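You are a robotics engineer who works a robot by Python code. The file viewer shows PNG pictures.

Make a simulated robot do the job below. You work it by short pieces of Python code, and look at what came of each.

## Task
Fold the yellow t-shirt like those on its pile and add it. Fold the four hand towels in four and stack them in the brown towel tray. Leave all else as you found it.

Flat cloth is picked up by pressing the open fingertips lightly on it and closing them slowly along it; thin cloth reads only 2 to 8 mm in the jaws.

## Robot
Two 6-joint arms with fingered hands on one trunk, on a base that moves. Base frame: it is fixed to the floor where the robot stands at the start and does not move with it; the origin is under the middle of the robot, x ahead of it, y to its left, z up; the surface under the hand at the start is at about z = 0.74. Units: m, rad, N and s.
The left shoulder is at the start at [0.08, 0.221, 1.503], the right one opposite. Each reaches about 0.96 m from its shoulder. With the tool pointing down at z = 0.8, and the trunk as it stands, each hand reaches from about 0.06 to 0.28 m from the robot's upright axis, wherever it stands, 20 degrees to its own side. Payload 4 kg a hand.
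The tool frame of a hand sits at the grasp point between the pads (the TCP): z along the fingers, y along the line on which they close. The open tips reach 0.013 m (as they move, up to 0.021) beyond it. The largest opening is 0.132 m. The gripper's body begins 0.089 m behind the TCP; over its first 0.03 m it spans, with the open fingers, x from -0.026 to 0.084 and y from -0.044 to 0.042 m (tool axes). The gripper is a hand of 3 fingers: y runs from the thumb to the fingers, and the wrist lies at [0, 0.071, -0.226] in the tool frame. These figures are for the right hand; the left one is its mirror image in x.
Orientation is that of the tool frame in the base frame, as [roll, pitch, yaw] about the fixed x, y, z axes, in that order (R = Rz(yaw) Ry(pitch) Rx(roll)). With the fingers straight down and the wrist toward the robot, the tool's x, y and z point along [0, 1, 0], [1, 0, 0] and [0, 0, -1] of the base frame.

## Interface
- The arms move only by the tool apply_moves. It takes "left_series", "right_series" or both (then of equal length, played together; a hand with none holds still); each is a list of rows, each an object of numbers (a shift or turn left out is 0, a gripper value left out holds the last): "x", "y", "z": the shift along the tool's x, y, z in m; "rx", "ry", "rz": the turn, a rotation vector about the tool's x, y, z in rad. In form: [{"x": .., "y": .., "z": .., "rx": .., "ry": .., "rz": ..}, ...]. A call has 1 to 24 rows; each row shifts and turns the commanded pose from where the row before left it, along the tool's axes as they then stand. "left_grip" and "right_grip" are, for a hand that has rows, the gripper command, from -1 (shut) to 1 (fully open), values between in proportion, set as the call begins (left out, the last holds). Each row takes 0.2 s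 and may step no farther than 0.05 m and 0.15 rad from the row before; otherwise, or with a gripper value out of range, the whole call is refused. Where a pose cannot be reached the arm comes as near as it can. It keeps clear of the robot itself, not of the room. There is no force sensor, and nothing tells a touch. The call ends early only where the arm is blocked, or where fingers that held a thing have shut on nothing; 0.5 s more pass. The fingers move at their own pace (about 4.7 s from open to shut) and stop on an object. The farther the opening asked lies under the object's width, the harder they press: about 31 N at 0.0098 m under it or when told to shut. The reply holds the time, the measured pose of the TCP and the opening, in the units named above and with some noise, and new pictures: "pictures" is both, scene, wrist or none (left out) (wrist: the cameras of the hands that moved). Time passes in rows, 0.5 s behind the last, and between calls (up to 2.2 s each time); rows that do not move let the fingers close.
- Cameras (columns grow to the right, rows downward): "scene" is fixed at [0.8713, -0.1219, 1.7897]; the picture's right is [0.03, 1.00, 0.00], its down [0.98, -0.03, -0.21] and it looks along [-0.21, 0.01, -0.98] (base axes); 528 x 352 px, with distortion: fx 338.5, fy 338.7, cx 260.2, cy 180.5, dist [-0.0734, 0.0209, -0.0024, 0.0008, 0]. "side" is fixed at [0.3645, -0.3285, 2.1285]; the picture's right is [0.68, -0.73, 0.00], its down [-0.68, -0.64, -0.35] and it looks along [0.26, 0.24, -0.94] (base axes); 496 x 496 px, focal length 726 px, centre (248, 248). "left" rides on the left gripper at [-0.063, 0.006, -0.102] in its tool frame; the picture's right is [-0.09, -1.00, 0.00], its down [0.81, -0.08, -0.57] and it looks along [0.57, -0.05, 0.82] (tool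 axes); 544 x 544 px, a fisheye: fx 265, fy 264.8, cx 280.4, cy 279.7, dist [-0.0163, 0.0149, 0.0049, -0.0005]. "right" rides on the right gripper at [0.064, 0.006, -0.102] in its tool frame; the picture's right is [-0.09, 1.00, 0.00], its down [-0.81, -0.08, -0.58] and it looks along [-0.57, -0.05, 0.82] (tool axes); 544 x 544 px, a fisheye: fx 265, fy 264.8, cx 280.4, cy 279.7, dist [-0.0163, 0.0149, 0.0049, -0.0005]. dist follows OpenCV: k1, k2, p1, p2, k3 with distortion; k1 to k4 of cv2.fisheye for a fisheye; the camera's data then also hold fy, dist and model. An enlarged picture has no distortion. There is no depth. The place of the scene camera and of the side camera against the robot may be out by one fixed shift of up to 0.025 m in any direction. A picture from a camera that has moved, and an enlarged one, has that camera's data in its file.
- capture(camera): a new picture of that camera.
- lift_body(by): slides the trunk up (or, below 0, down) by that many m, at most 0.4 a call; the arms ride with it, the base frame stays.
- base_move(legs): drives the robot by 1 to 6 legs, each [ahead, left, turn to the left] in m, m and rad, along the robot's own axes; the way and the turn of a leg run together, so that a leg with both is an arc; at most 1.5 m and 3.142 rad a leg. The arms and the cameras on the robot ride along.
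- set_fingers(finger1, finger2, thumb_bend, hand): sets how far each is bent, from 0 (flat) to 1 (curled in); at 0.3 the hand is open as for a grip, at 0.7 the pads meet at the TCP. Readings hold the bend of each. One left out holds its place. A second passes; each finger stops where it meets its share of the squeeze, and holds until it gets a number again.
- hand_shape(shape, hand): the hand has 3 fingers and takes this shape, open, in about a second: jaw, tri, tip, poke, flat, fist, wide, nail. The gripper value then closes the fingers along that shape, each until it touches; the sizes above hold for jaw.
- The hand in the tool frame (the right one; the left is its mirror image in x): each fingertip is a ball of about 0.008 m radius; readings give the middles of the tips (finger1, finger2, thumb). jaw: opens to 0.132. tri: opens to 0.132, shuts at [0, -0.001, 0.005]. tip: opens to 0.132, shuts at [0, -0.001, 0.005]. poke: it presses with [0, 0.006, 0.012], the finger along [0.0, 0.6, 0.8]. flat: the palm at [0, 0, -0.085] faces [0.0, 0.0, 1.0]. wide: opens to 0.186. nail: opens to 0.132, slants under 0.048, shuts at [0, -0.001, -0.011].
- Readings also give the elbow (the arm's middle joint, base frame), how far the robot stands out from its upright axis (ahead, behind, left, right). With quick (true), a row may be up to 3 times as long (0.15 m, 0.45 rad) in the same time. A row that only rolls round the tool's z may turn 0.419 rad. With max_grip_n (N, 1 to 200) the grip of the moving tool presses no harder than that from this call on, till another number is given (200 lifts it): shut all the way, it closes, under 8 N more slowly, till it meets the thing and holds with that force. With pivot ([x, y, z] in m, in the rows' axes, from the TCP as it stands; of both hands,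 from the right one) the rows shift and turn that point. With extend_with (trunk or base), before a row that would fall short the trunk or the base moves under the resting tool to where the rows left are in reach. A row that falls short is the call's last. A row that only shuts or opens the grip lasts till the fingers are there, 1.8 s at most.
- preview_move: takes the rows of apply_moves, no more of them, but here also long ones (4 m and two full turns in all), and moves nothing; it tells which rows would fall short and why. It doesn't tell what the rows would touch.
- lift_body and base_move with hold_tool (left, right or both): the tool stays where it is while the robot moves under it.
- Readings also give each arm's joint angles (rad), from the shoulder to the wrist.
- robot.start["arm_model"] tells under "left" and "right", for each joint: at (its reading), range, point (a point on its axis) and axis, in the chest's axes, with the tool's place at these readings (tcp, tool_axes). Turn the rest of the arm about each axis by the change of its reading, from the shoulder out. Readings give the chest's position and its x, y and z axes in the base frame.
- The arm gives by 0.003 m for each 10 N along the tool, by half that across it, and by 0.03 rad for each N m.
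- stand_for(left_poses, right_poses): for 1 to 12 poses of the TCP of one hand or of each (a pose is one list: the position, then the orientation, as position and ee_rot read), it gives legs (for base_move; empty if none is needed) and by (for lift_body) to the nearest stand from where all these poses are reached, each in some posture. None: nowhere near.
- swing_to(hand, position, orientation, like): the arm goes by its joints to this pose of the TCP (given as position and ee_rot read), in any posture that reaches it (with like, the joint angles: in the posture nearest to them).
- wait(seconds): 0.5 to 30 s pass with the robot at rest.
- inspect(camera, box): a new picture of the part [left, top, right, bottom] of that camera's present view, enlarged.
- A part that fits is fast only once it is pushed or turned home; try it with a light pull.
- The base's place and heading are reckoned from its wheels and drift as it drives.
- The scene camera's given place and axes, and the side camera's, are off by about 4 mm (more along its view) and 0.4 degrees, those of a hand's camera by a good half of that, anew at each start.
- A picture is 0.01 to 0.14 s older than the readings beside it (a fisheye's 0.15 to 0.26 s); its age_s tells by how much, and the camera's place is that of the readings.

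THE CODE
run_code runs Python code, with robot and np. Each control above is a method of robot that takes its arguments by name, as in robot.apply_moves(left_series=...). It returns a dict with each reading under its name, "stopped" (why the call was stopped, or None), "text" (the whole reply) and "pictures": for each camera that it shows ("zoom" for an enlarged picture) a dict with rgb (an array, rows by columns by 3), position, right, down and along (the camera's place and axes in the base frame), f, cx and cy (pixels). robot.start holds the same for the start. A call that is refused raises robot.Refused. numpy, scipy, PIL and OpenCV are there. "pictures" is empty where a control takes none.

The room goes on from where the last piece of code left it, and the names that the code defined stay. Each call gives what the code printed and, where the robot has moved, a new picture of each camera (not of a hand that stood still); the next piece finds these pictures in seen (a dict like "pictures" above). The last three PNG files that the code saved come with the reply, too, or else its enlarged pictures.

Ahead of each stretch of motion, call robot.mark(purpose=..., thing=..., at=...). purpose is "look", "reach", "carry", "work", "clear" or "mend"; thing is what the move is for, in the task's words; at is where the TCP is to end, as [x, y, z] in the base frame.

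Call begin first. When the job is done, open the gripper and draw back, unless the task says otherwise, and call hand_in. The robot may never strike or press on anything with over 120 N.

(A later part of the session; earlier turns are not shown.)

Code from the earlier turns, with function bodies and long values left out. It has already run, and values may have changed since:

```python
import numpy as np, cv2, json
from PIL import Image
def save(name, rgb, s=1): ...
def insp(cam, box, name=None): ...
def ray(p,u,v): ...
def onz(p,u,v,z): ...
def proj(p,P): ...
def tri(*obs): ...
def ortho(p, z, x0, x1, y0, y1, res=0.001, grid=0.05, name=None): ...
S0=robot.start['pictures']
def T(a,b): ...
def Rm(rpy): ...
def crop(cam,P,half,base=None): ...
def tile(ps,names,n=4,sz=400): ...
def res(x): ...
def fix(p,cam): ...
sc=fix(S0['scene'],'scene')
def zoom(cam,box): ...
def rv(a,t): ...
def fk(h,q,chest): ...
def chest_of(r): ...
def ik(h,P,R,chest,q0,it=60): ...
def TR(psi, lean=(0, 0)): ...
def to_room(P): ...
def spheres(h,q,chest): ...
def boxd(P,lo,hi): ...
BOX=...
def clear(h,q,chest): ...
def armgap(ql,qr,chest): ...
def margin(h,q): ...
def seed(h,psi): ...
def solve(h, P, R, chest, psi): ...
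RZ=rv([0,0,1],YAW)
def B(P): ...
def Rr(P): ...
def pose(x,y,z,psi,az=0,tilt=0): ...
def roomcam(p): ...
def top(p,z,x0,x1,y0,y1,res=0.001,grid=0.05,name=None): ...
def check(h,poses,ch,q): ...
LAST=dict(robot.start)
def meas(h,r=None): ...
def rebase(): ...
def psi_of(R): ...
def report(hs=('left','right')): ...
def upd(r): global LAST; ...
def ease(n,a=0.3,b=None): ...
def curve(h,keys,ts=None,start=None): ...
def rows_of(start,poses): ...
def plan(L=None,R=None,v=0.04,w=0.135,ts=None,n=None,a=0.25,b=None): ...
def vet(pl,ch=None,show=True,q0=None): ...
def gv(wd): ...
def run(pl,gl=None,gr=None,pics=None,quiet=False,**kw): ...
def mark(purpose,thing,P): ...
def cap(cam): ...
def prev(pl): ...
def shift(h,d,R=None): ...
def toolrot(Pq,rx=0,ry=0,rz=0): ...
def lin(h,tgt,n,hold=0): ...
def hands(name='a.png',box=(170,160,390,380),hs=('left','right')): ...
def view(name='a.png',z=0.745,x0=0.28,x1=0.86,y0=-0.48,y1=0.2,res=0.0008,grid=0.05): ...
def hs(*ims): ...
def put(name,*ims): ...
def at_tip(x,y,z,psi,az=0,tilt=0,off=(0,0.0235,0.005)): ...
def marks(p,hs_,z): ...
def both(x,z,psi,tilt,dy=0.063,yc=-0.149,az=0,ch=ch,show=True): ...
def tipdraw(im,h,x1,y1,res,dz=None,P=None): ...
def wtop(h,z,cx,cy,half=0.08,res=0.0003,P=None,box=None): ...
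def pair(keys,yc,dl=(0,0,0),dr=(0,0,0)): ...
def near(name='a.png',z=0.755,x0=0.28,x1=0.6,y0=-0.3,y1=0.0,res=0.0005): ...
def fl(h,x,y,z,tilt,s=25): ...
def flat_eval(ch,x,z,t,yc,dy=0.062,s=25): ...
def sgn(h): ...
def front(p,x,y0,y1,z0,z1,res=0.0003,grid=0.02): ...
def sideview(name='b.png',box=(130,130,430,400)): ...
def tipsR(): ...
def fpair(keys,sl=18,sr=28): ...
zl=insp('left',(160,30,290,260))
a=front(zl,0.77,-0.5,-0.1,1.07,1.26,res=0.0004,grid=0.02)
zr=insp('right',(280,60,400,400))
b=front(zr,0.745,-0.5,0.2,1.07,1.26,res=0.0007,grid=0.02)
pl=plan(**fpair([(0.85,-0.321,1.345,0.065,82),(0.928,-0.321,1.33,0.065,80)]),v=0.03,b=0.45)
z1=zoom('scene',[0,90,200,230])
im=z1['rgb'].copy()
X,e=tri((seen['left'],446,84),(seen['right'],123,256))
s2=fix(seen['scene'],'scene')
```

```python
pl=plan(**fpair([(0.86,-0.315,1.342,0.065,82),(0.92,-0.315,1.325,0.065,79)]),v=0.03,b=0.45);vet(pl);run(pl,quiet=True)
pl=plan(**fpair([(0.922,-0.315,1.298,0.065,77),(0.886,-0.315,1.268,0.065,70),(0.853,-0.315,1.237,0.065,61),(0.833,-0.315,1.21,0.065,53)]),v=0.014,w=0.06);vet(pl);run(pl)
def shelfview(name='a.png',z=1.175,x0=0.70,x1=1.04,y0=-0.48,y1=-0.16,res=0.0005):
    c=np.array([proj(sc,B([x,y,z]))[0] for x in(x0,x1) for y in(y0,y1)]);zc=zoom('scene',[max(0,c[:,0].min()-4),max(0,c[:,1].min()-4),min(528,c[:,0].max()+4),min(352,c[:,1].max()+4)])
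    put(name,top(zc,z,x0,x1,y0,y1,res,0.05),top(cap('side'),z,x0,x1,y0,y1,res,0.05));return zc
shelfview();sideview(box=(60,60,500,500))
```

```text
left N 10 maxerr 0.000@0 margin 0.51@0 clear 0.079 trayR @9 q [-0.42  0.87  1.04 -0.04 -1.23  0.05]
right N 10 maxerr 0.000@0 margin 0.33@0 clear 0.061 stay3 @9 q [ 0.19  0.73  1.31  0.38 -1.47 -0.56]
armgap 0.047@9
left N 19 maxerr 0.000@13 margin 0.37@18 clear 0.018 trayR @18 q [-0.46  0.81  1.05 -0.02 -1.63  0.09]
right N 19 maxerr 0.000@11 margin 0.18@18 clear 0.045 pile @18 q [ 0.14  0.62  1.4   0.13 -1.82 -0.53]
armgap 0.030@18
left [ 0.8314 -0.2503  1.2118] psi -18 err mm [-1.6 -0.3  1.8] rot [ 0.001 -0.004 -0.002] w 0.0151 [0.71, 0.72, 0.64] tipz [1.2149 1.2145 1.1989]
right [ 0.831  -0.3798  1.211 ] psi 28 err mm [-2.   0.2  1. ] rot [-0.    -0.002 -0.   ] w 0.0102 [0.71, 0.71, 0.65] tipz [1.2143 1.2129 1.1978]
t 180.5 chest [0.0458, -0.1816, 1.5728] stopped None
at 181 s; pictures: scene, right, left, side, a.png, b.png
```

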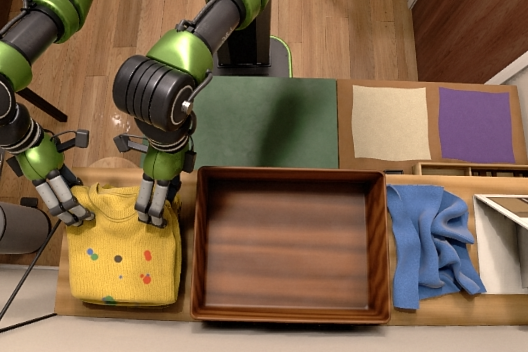

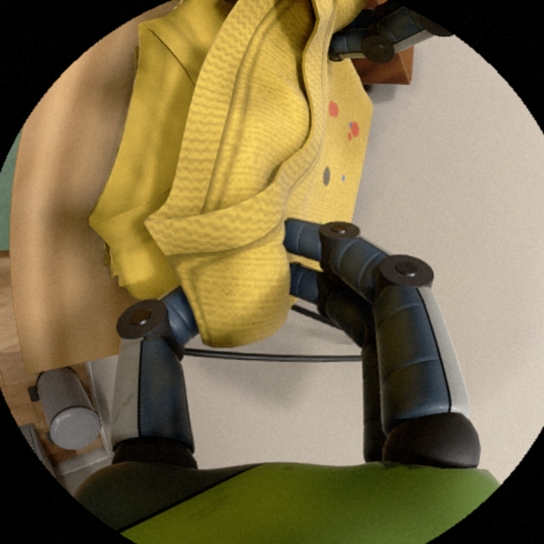

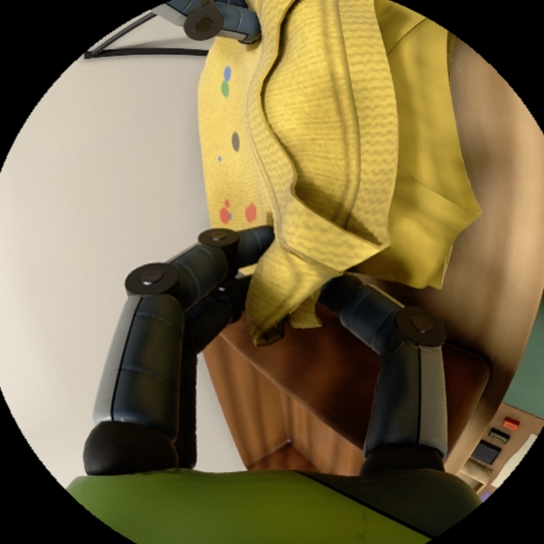

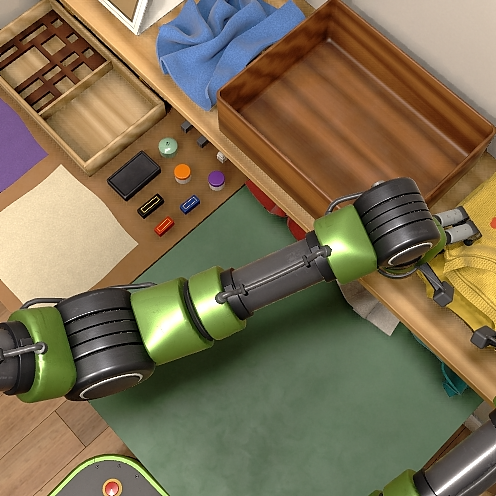

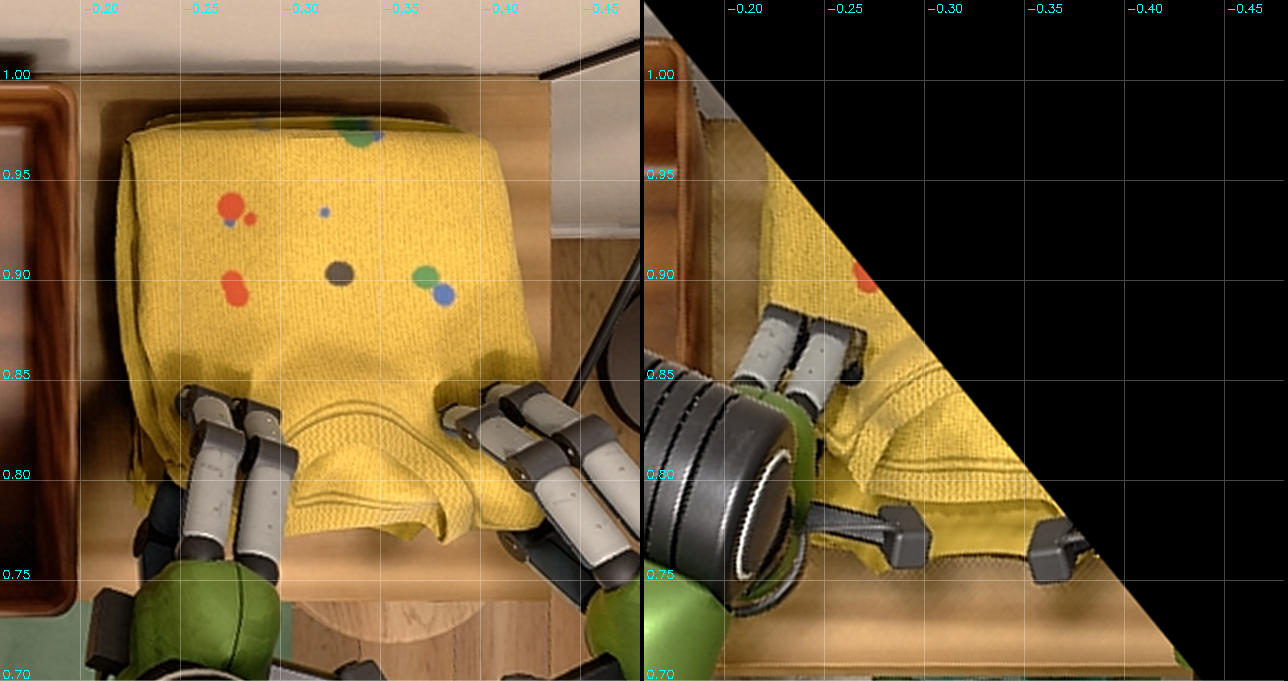

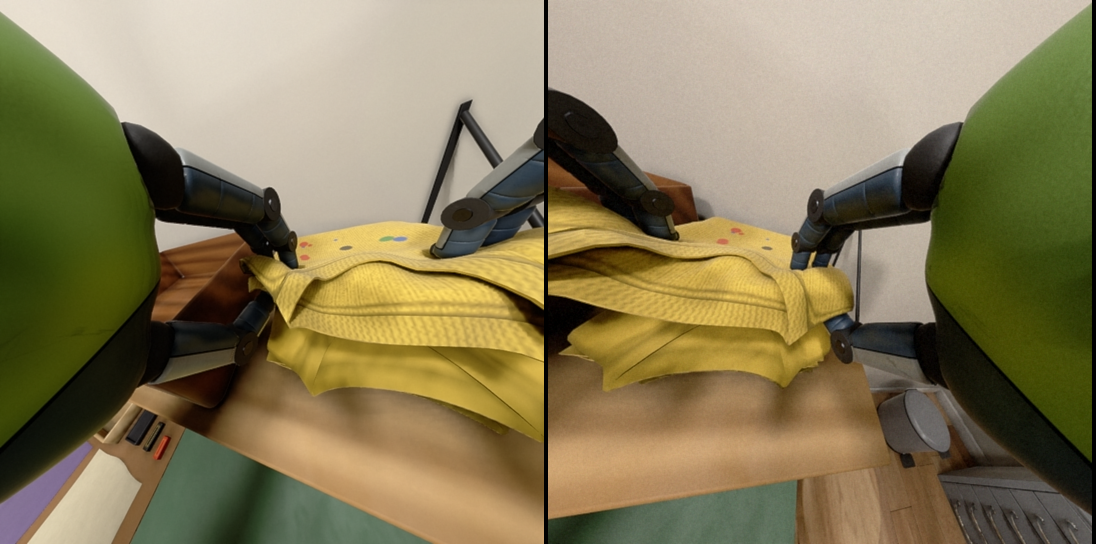

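```python
pl=plan(**fpair([(0.833,-0.315,1.192,0.065,48)]),v=0.008,w=0.04);vet(pl);run(pl,quiet=True)
mark('clear','yellow t-shirt',fl('left',0.72,-0.24,1.22,55,18))
pl=plan(**fpair([(0.841,-0.315,1.199,0.064,48)]),n=4,a=0.1,b=0.3);run(pl,gl=0.036,gr=0.036,quiet=True)
pl=plan(**fpair([(0.80,-0.315,1.198,0.074,49),(0.755,-0.315,1.20,0.085,53),(0.715,-0.315,1.22,0.09,60)]),v=0.014,a=0.3,b=0.2);vet(pl);run(pl)
shelfview();sideview(box=(60,60,500,500))
```

```text
left N 4 maxerr 0.000@3 margin 0.36@3 clear 0.010 trayR @3 q [-0.46  0.87  0.91 -0.01 -1.64  0.09]
right N 4 maxerr 0.000@2 margin 0.16@3 clear 0.033 pile @3 q [ 0.12  0.65  1.32  0.08 -1.85 -0.54]
armgap 0.025@3
left N 13 maxerr 0.000@0 margin 0.21@7 clear 0.011 trayF @4 q [-0.51  0.42  1.71 -0.05 -1.78  0.13]
right N 13 maxerr 0.000@11 margin 0.07@7 clear 0.038 pile @3 q [ 0.25  0.29  1.91  0.23 -1.92 -0.57]
armgap 0.024@0
left [ 0.713  -0.2249  1.2205] psi -18 err mm [-2.   0.1  0.5] rot [ 0.001 -0.002  0.   ] w 0.0373 [0.59, 0.59, 0.59] tipz [1.2406 1.2406 1.194 ]
right [ 0.7127 -0.405   1.2209] psi 28 err mm [-2.3  0.   0.9] rot [ 0.002 -0.001 -0.002] w 0.0368 [0.59, 0.59, 0.59] tipz [1.2412 1.2406 1.1956]
t 186.9 chest [0.0444, -0.1814, 1.5728] stopped None
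at 187 s; pictures: scene, right, left, side, a.png, b.png
```

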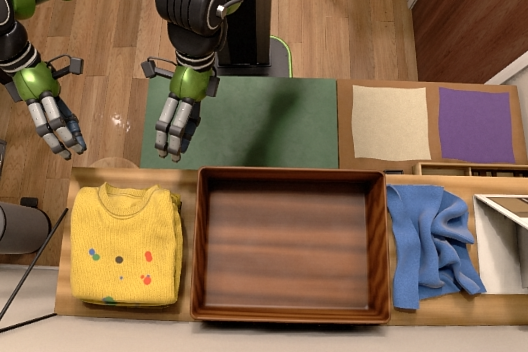

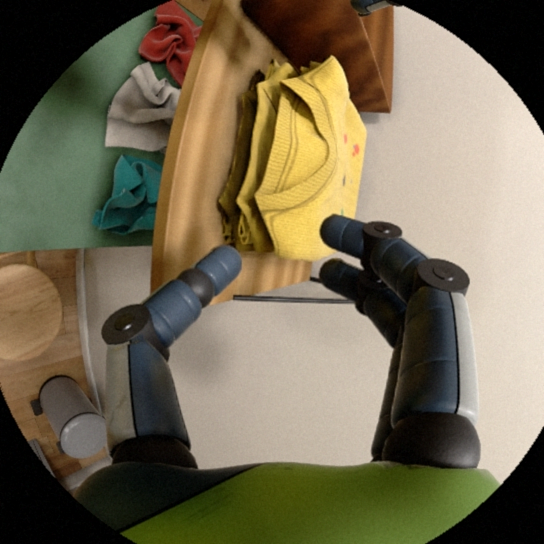

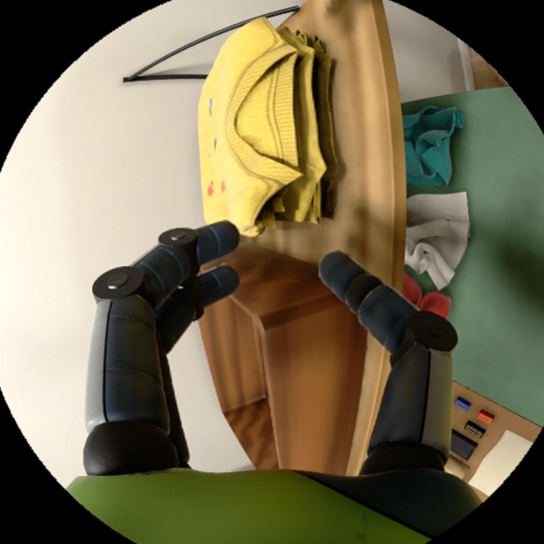

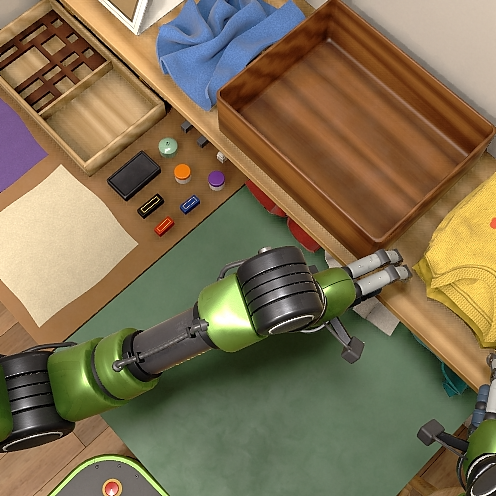

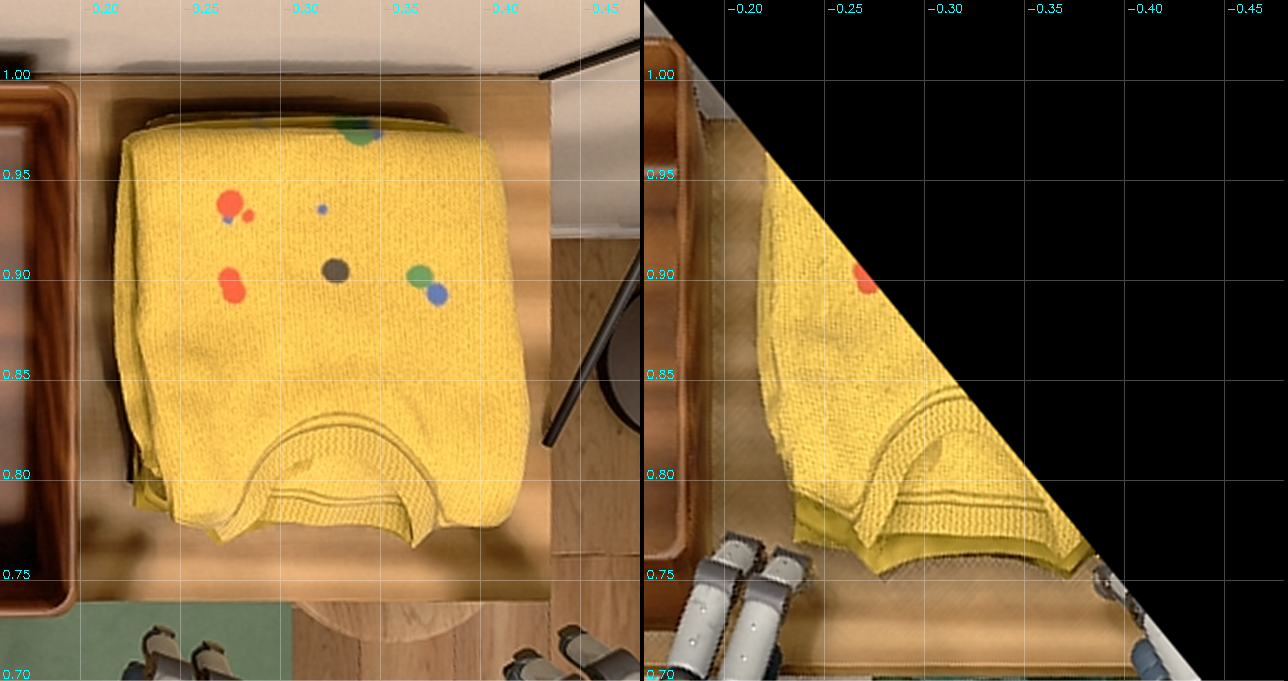

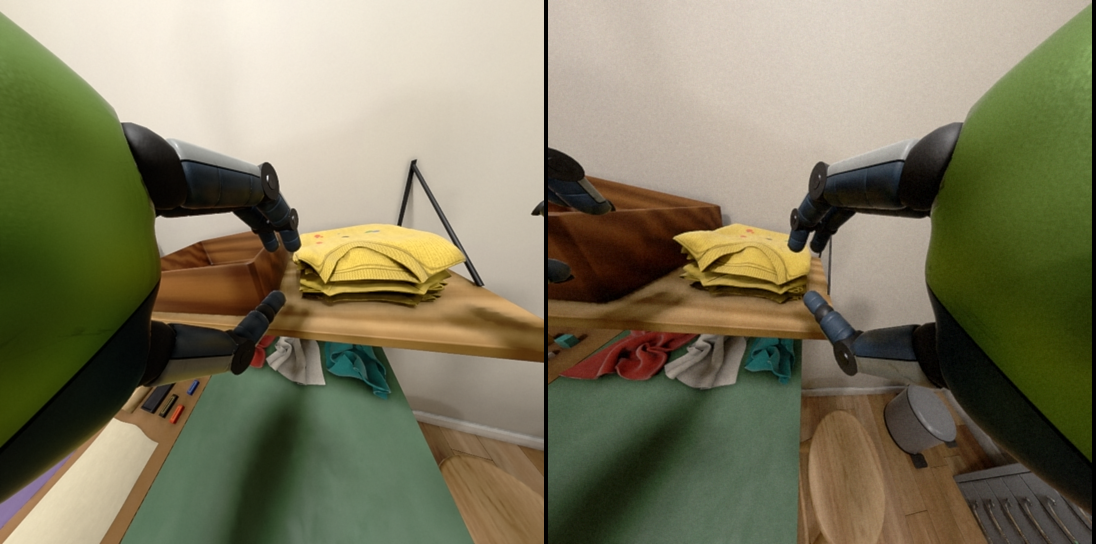

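```python
zl=insp('left',(170,0,360,250));zr=insp('right',(200,40,390,280))
put('a.png',cv2.resize(np.rot90(zl['rgb'],-1),None,fx=1.5,fy=1.5),cv2.resize(np.rot90(zr['rgb'],1),None,fx=1.5,fy=1.5))
for nm,a,b in[('dark dot',(215,142),(343,181)),('red',(223,186),(349,139)),('collar tip L',(303,175),(281,81)),('collar tip R',(296,51),(255,196)),('shoulder L',(243,237),(332,56))]:
    X,e=tri((seen['left'],*a),(seen['right'],*b));print(nm,Rr(X),np.round(e,4))
```

```text
dark dot [ 0.9009 -0.3208  1.1867] [0.0018 0.0018]
red [ 0.8952 -0.2689  1.1862] [0.0011 0.0011]
collar tip L [ 0.7671 -0.2686  1.1678] [0.0004 0.0004]
collar tip R [ 0.7653 -0.3674  1.1652] [0.0014 0.0014]
shoulder L [ 0.7941 -0.2262  1.2012] [0.0047 0.0047]
at 187 s; pictures: a.png
```

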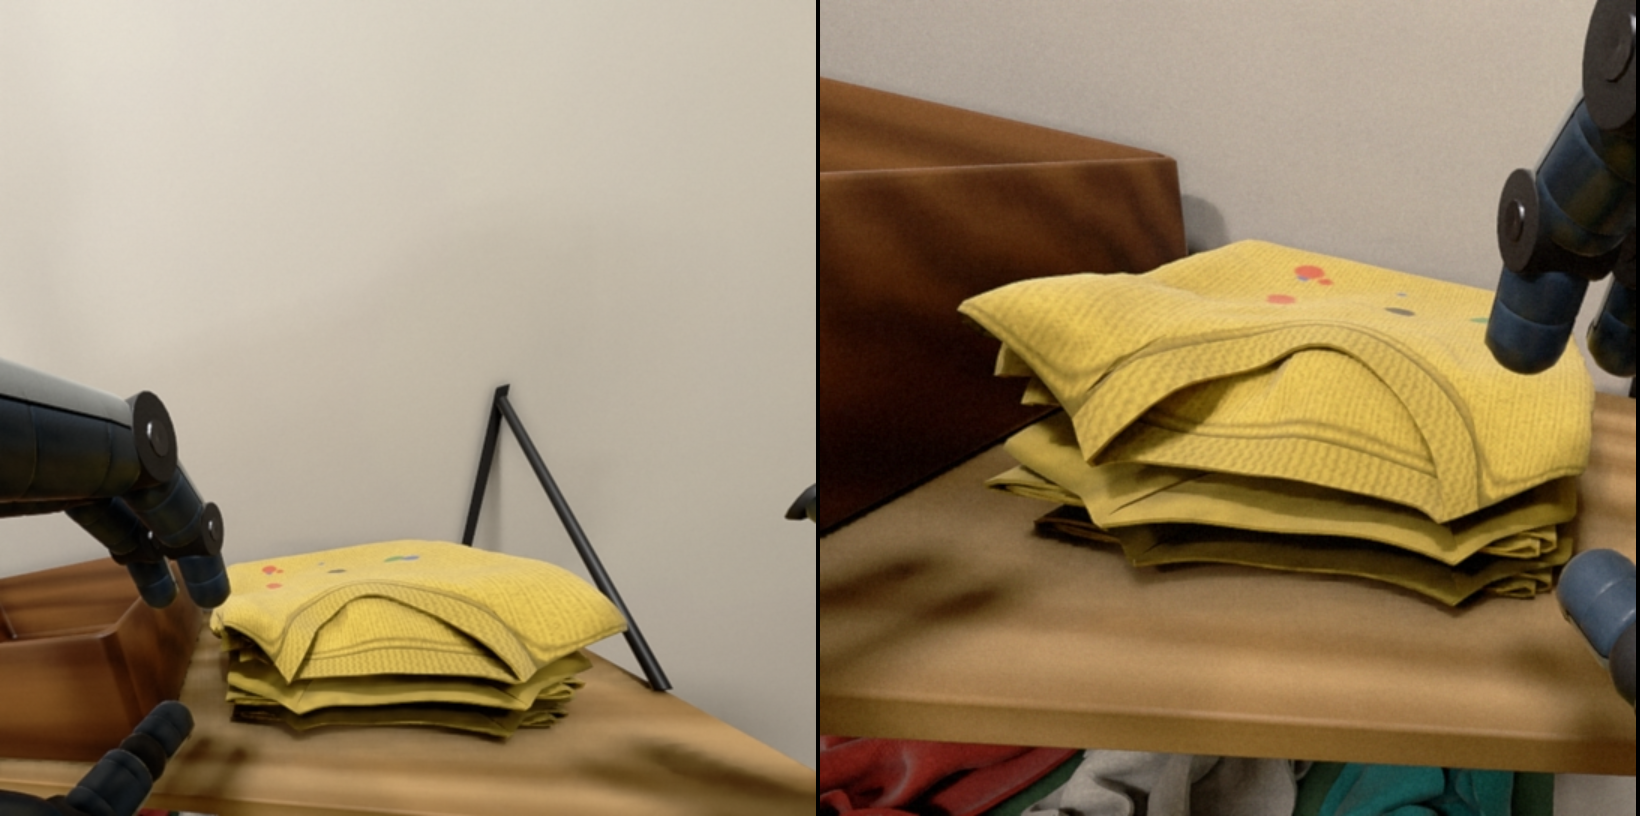

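```python
zc=zoom('scene',[375,175,500,320]);zs=zoom('side',[145,0,315,120])
put('a.png',top(zc,1.135,0.73,1.02,0.12,0.38,0.0003,0.05),top(zs,1.135,0.73,1.02,0.12,0.38,0.0003,0.05))
z1=zoom('scene',[380,178,490,250]);z2=zoom('scene',[385,245,495,318])
put('b.png',cv2.resize(z1['rgb'],None,fx=1.6,fy=1.6,interpolation=cv2.INTER_CUBIC),cv2.resize(z2['rgb'],None,fx=1.6,fy=1.6,interpolation=cv2.INTER_CUBIC))
z3=zoom('side',[150,20,240,115]);z4=zoom('side',[170,0,310,70])
put('c.png',cv2.resize(z3['rgb'],None,fx=1.6,fy=1.6,interpolation=cv2.INTER_CUBIC),cv2.resize(z4['rgb'],None,fx=1.6,fy=1.6,interpolation=cv2.INTER_CUBIC))
```

```text
at 187 s; pictures: a.png, b.png, c.png
```

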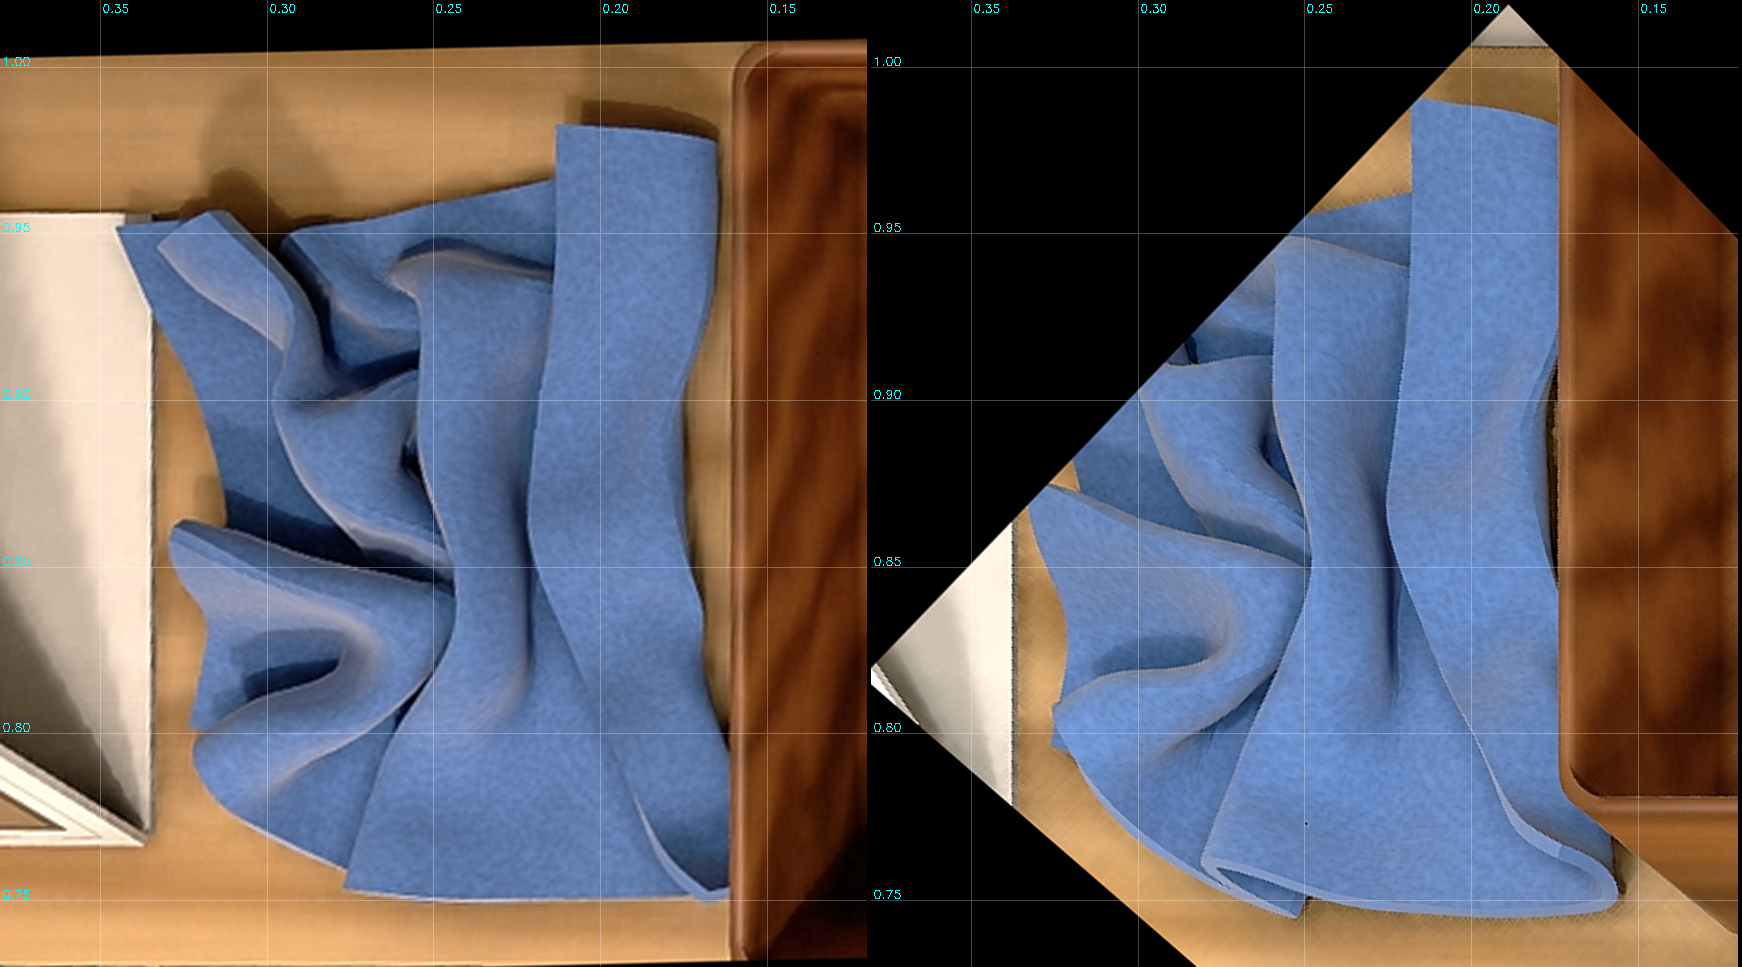

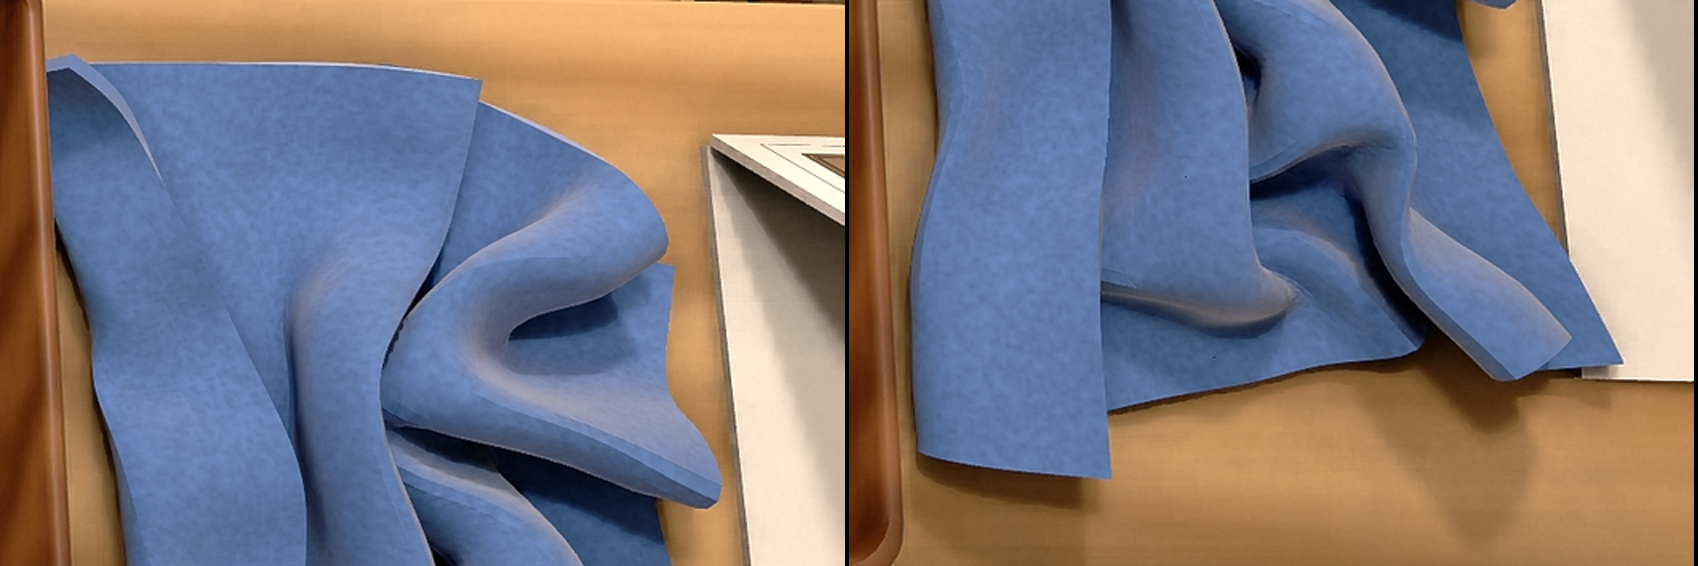

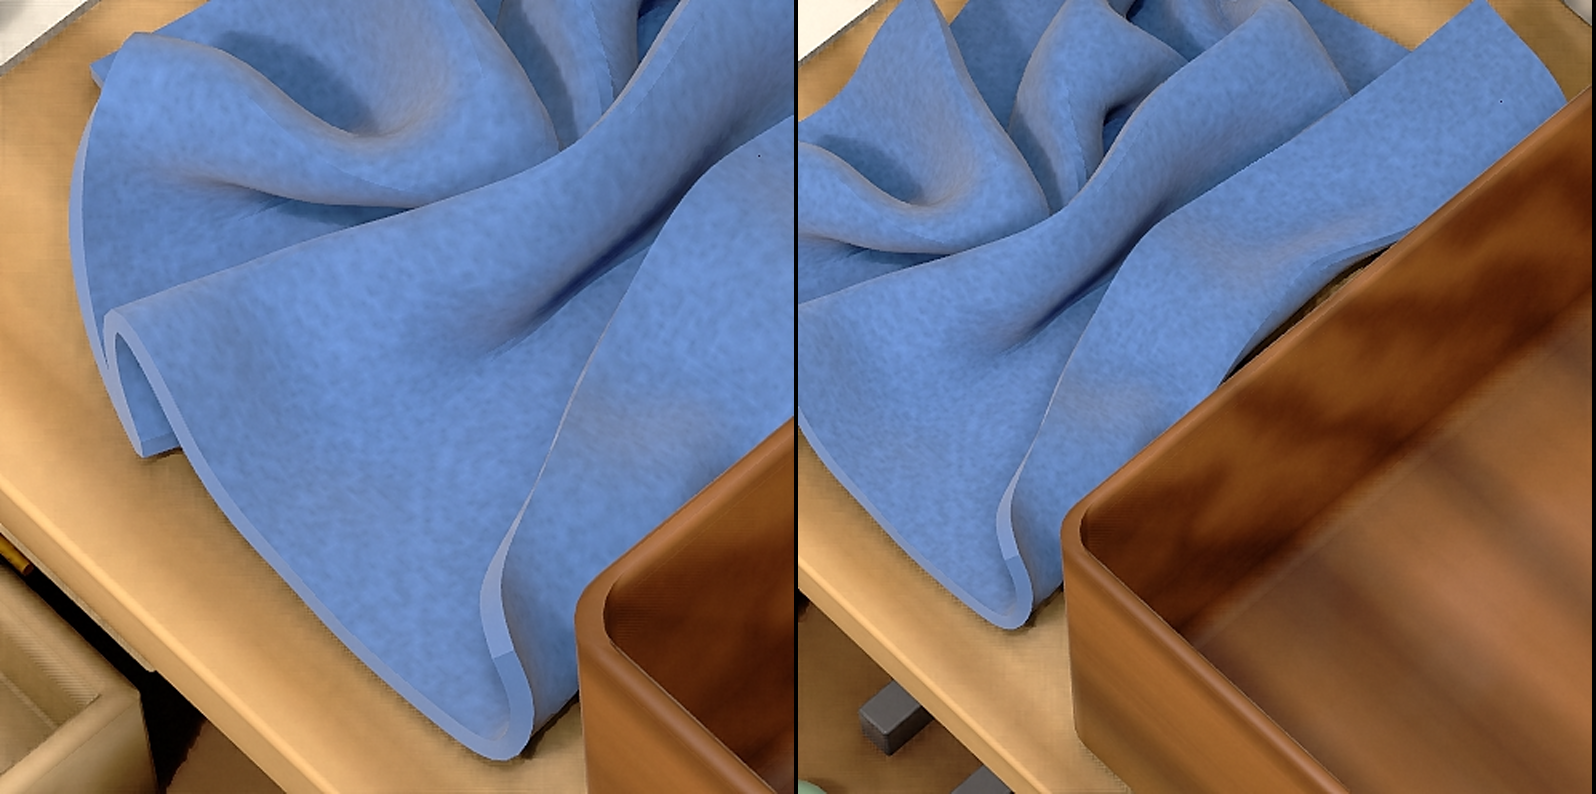

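```python
def TT(*obs):
    X,e=tri(*obs);return Rr(X),np.round(e,4)
print('A',TT((z1,66/1.6,60/1.6),(z3,503/1.6,655/1.6)))
print('loop',TT((z1,481/1.6,80/1.6),(z3,110/1.6,315/1.6)))
print('C',TT((z1,673/1.6,266/1.6),(z3,93/1.6,72/1.6)))
print('edge pt',TT((z1,160/1.6,175/1.6),(z3,535/1.6,490/1.6)))
print('B',TT((z2,(1110-849)/1.6,478/1.6),(z4,(1485-798)/1.6,-2/1.6)))
print('tray corner',TT((fix(S0['scene'],'scene'),962/2.5,430/2.5),(fix(S0['side'],'side'),482/2.2,205/2.2)))
pl=plan(L=[fl('left',0.655,-0.15,1.24,60,10),pose(0.64,0.05,1.25,50,10,50),pose(0.685,0.175,1.20,80,0,48)],R=[fl('right',0.64,-0.41,1.22,62,25),pose(0.60,-0.39,1.14,-40,10,52),pose(0.58,-0.36,1.08,-90,0,40)],v=0.04)
vet(pl);prev(pl)
```

```text
A (array([0.7555, 0.1595, 1.1586]), array([0.0016, 0.0016]))
loop (array([0.7562, 0.271 , 1.148 ]), array([0.0009, 0.0009]))
C (array([0.8007, 0.3313, 1.1231]), array([0.0004, 0.0004]))
edge pt (array([0.7844, 0.1826, 1.1562]), array([0.0014, 0.0014]))
B (array([0.9802, 0.2059, 1.1524]), array([0.0006, 0.0006]))
tray corner (array([0.748 , 0.1256, 1.2229]), array([0.0011, 0.0011]))
left N 22 maxerr 0.000@20 margin 0.01@11 clear 0.058 trayF @0 q [ 0.4   0.27  1.82  0.92 -1.72  0.97]
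right N 22 maxerr 0.000@19 margin 0.02@6 clear 0.109 shelf @0 q [ 0.17 -0.21  2.05  0.8  -1.33  1.2 ]
armgap 0.088@0
every row is in reach
left fingertips at the last pose, as now bent (base frame): [[0.708, 0.164, 1.209], [0.692, 0.169, 1.191], [0.69, 0.113, 1.194]]
right fingertips at the last pose, as now bent (base frame): [[0.571, -0.416, 1.084], [0.553, -0.414, 1.069], [0.564, -0.362, 1.077]]
at 187 s; pictures: scene, side
```

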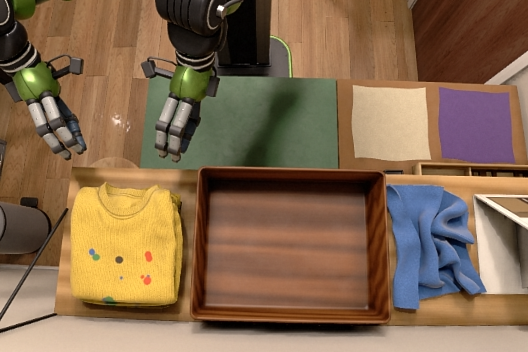

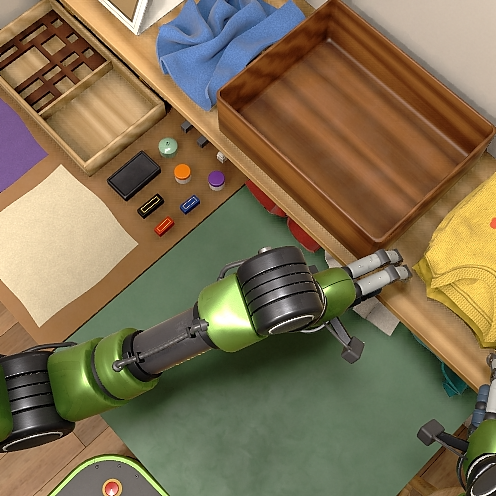

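```python
def tool_pt(p,h,u,v,xt,pose_=None):
    P,R=pose_ or meas(h);o,d=ray(p,u,v);o=R.T@(o-P);d=R.T@d;return o+d*(xt-o[0])/d[0]
sr=seen['right']
for nm,u,v,xt in[('thumb knuckle',126,324,0.011),('thumb dip',197,284,0.006),('thumb base',152,455,0.011),('f1 knuckle',443,274,0.023),('f1 dip',382,230,0.021)]:
    print(nm,tool_pt(sr,'right',u,v,xt))
print(LAST['right_fingertips'])
print('open',tool_pt(S0['right'],'right',112,334,0.011,meas('right',robot.start)),tool_pt(S0['right'],'right',468,282,0.023,meas('right',robot.start)))
```

```text
thumb knuckle [ 0.011  -0.0521 -0.0466]
thumb dip [ 0.006  -0.0335 -0.0187]
thumb base [ 0.011  -0.0267 -0.0886]
f1 knuckle [ 0.023   0.0484 -0.0478]
f1 dip [ 0.021   0.0408 -0.0136]
[[0.0118, 0.0265, 0.0053], [-0.0126, 0.0259, 0.0054], [0.0005, -0.0268, 0.0042]]
open [ 0.011  -0.0559 -0.0509] [ 0.023   0.055  -0.0521]
at 187 s; pictures: none, as the robot has not moved
```

```python
def handpts(h,Pq,wd):
    P,R=Pq;sx=1 if h=='right' else -1;S=[]
    ch_=[(wd/2+0.008,0.005,0.008),(0.025+0.35*wd,-0.015,0.009),(0.044+0.16*wd,-0.047,0.011),(0.027,-0.088,0.014)]
    for x,sg in((0.012,1),(-0.012,1),(0,-1)):
        for a,b in zip(ch_[:-1],ch_[1:]):
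            for t in np.linspace(0,1,5):
                c=np.array(a)*(1-t)+np.array(b)*t;S.append([x,sg*c[0],c[1],c[2]])
    for y in(-0.015,0.015):
        for z in(-0.10,-0.125):S.append([0,y,z,0.029])
    S+=[[0,0.01,-0.15,0.04],[0,0.035,-0.185,0.04],[0,0.071,-0.226,0.055],[sx*0.07,0.006,-0.105,0.018],[-sx*0.035,0.0,-0.135,0.014],[-sx*0.035,0.0,-0.115,0.014]]
    S=np.array(S);return Rr(S[:,:3]@R.T+P),S[:,3]
def trayd(P):
    c=np.array([0.869,-0.0295]);hw=np.array([0.127,0.1605])-0.015
    d=np.abs(P[:,:2]-c)-hw;d2=np.linalg.norm(np.maximum(d,0),axis=1)+np.minimum(d.max(1),0)-0.015
    wall=np.abs(d2+0.004)-0.004;dz=P[:,2]-1.224
    return np.where(dz>0,np.hypot(np.maximum(wall,0),dz),wall)
def hclear(h,Pq,wd,floor=1.123):
    P,r=handpts(h,Pq,wd)
    return dict(tray=round(float((trayd(P)-r).min()),4),floor=round(float((P[:,2]-r).min()-floor),4))
for psi,az,t in[(90,0,60),(70,-20,50),(70,-20,65),(60,-30,50),(75,-40,40),(85,-50,40),(90,-55,45),(80,-35,50),(95,-60,35)]:
    Pq=pose(0.766,0.167,1.149,psi,az,t);R=RZ.T@Pq[1]
    print(psi,az,t,hclear('left',Pq,0.026),hclear('left',Pq,0.0),'y',R[:,1],'tips',[np.round(Rr(Pq[0])+R@np.array(v),3) for v in[(0.012,0.021,0.005),(-0.012,0.021,0.005),(0,-0.021,0.005)]])
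```

```text
90 0 60 {'tray': -0.0072, 'floor': 0.0051} {'tray': -0.0007, 'floor': 0.0051} y [0. 1. 0.] tips [array([0.764, 0.188, 1.136]), array([0.776, 0.188, 1.157]), array([0.77 , 0.146, 1.146])]
70 -20 50 {'tray': 0.0024, 'floor': 0.0056} {'tray': 0.0091, 'floor': 0.0056} y [0.342  0.9397 0.    ] tips [array([0.77 , 0.188, 1.137]), array([0.784, 0.183, 1.155]), array([0.762, 0.146, 1.146])]
70 -20 65 {'tray': 0.0033, 'floor': 0.005} {'tray': 0.0104, 'floor': 0.005} y [0.342  0.9397 0.    ] tips [array([0.773, 0.187, 1.136]), array([0.782, 0.183, 1.158]), array([0.763, 0.146, 1.147])]
60 -30 50 {'tray': 0.0067, 'floor': 0.0056} {'tray': 0.0136, 'floor': 0.0056} y [0.5   0.866 0.   ] tips [array([0.773, 0.187, 1.137]), array([0.786, 0.179, 1.155]), array([0.759, 0.147, 1.146])]
75 -40 40 {'tray': 0.0042, 'floor': 0.0015} {'tray': 0.0113, 'floor': 0.005} y [ 0.3346  0.9024 -0.2717] tips [array([0.766, 0.185, 1.132]), array([0.785, 0.182, 1.146]), array([0.761, 0.146, 1.151])]
85 -50 40 {'tray': 0.005, 'floor': -0.0008} {'tray': 0.0125, 'floor': 0.0051} y [ 0.1935  0.8695 -0.4545] tips [array([0.761, 0.182, 1.13 ]), array([0.783, 0.183, 1.141]), array([0.764, 0.146, 1.155])]
90 -55 45 {'tray': 0.0082, 'floor': -0.0026} {'tray': 0.0156, 'floor': 0.005} y [ 0.1376  0.8035 -0.5792] tips [array([0.76 , 0.179, 1.128]), array([0.782, 0.183, 1.138]), array([0.765, 0.147, 1.158])]
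80 -35 50 {'tray': 0.0047, 'floor': -0.0003} {'tray': 0.012, 'floor': 0.0039} y [ 0.2973  0.8982 -0.3237] tips [array([0.767, 0.184, 1.131]), array([0.784, 0.184, 1.147]), array([0.763, 0.146, 1.153])]
95 -60 35 {'tray': 0.0053, 'floor': 0.0001} {'tray': 0.011, 'floor': 0.0068} y [-0.0052  0.8542 -0.5198] tips [array([0.756, 0.181, 1.131]), array([0.779, 0.184, 1.137]), array([0.768, 0.147, 1.156])]
at 187 s; pictures: none, as the robot has not moved
```

```python
mark('reach','blue hand towel',pose(0.762,0.166,1.148,68,-22,42))
pl=plan(L=[fl('left',0.665,-0.15,1.23,62,10),pose(0.665,0.05,1.23,45,5,54),pose(0.69,0.185,1.185,66,-18,45),pose(0.722,0.182,1.158,68,-22,42)],
        R=[fl('right',0.65,-0.41,1.21,64,25),pose(0.62,-0.39,1.14,-40,10,54),pose(0.60,-0.37,1.10,-75,5,46),pose(0.59,-0.36,1.08,-90,0,42)],v=0.04,b=0.35)
vet(pl);prev(pl);print(min(hclear('left',k,0.03)['tray'] for k in pl['left']))
run(pl,gl=0.028,gr=0.05)
put('a.png',insp('left',(170,110,400,340))['rgb'],zoom('scene',[360,140,440,215])['rgb'],zoom('side',[170,60,260,150])['rgb'])
```

```text
left N 23 maxerr 0.000@1 margin 0.04@16 clear 0.057 trayF @0 q [ 0.43  0.51  1.35  1.02 -1.89  0.76]
right N 23 maxerr 0.000@20 margin 0.10@0 clear 0.109 shelf @0 q [ 0.17 -0.2   2.03  0.82 -1.29  1.16]
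armgap 0.089@0
every row is in reach
left fingertips at the last pose, as now bent (base frame): [[0.751, 0.164, 1.163], [0.735, 0.172, 1.147], [0.72, 0.119, 1.155]]
right fingertips at the last pose, as now bent (base frame): [[0.581, -0.417, 1.085], [0.563, -0.415, 1.069], [0.574, -0.362, 1.078]]
0.0263
left [0.7211 0.1823 1.1582] psi 68 err mm [-0.9  0.3  0.2] rot [ 0.    -0.004 -0.002] w 0.0284 [0.62, 0.61, 0.61] tipz [1.1627 1.1459 1.156 ]
right [ 0.5883 -0.3593  1.0805] psi -90 err mm [-1.7  0.7  0.5] rot [-0.003 -0.004 -0.   ] w 0.0503 [0.55, 0.55, 0.55] tipz [1.0855 1.0694 1.0773]
t 192.7 chest [0.0435, -0.1792, 1.5728] stopped None
at 193 s; pictures: scene, right, left, side, a.png
```

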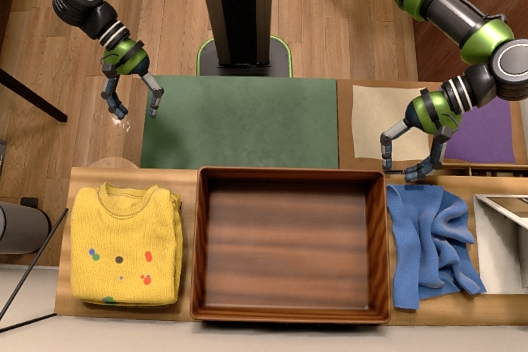

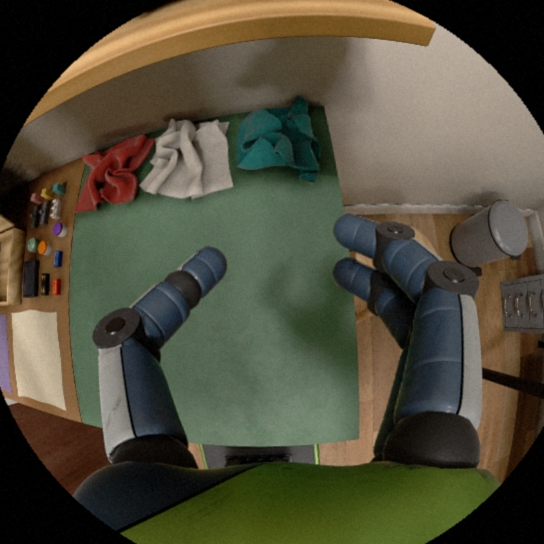

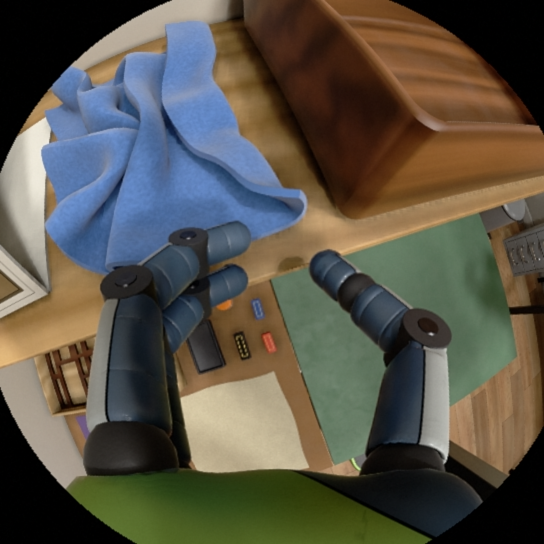

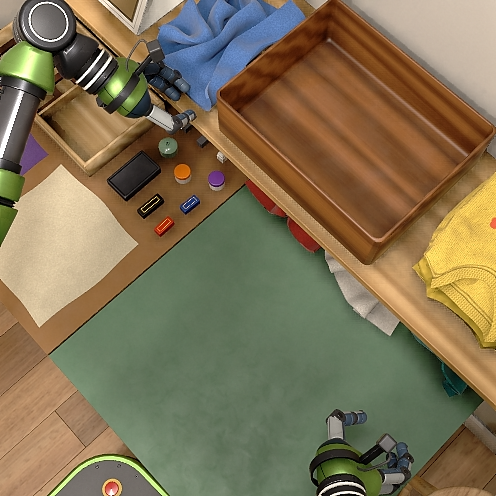

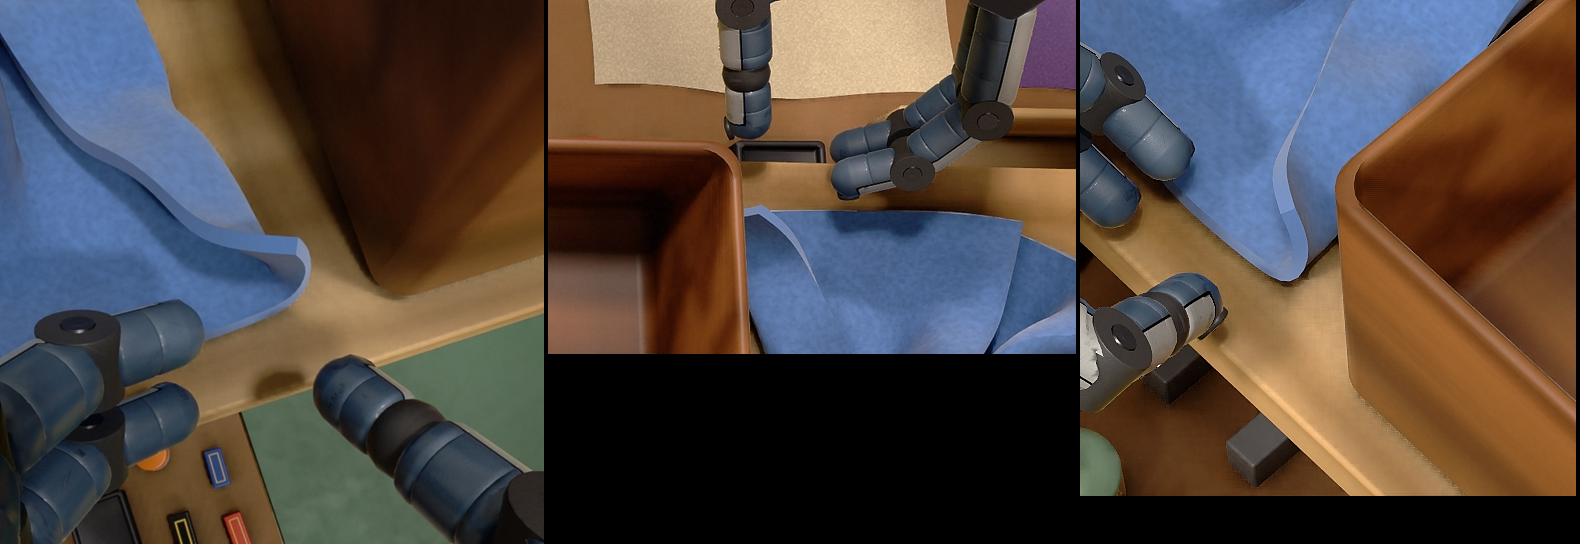

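```python
zl=insp('left',(170,110,400,340));zs=zoom('side',[170,60,260,150]);zc=zoom('scene',[360,140,440,215])
print('A',TT((zl,297,246),(zs,207,212)),TT((zl,297,246),(zc,212,211)))
print('tray foot',Rr(onz(zl,385,290,1.123)),Rr(onz(zl,330,185,1.123)),Rr(onz(zl,470,272,1.123)))
print('flap base',Rr(onz(zl,308,275,1.135)))
def drawtips(p,h,Pq,wd,im=None,col=(255,0,255)):
    im=p['rgb'].copy() if im is None else im
    P,R=Pq
    for v in[(0.012,wd/2+0.008,0.005),(-0.012,wd/2+0.008,0.005),(0,-wd/2-0.009,0.004)]:
        X=P+R@np.array(v);u,w_=proj(p,X)[0];d=(X-np.array(p['position']))@np.array(p['along'])
        cv2.circle(im,(int(u),int(w_)),int(0.008*p['f']/d),col,1)
    return im
G=pose(0.757,0.165,1.148,68,-22,42)
put('a.png',drawtips(zl,'left',G,0.028),drawtips(zs,'left',G,0.028,drawtips(zs,'left',meas('left'),0.028,col=(0,255,0))),drawtips(zc,'left',G,0.028,drawtips(zc,'left',meas('left'),0.028,col=(0,255,0))))
print(hclear('left',G,0.028),[np.round(Rr(G[0]+G[1]@np.array(v)),3) for v in[(0.012,0.022,0.005),(-0.012,0.022,0.005),(0,-0.023,0.004)]])
```

```text
A (array([0.754 , 0.1614, 1.158 ]), array([0.0014, 0.0014])) (array([0.755 , 0.1606, 1.1533]), array([0.0007, 0.0007]))
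tray foot [0.7442 0.1283 1.123 ] [0.7842 0.1338 1.123 ] [0.7417 0.0984 1.123 ]
flap base [0.7523 0.1547 1.135 ]
{'tray': 0.0041, 'floor': 0.0053} [array([0.76 , 0.187, 1.136]), array([0.777, 0.181, 1.152]), array([0.751, 0.143, 1.145])]
at 193 s; pictures: a.png
```

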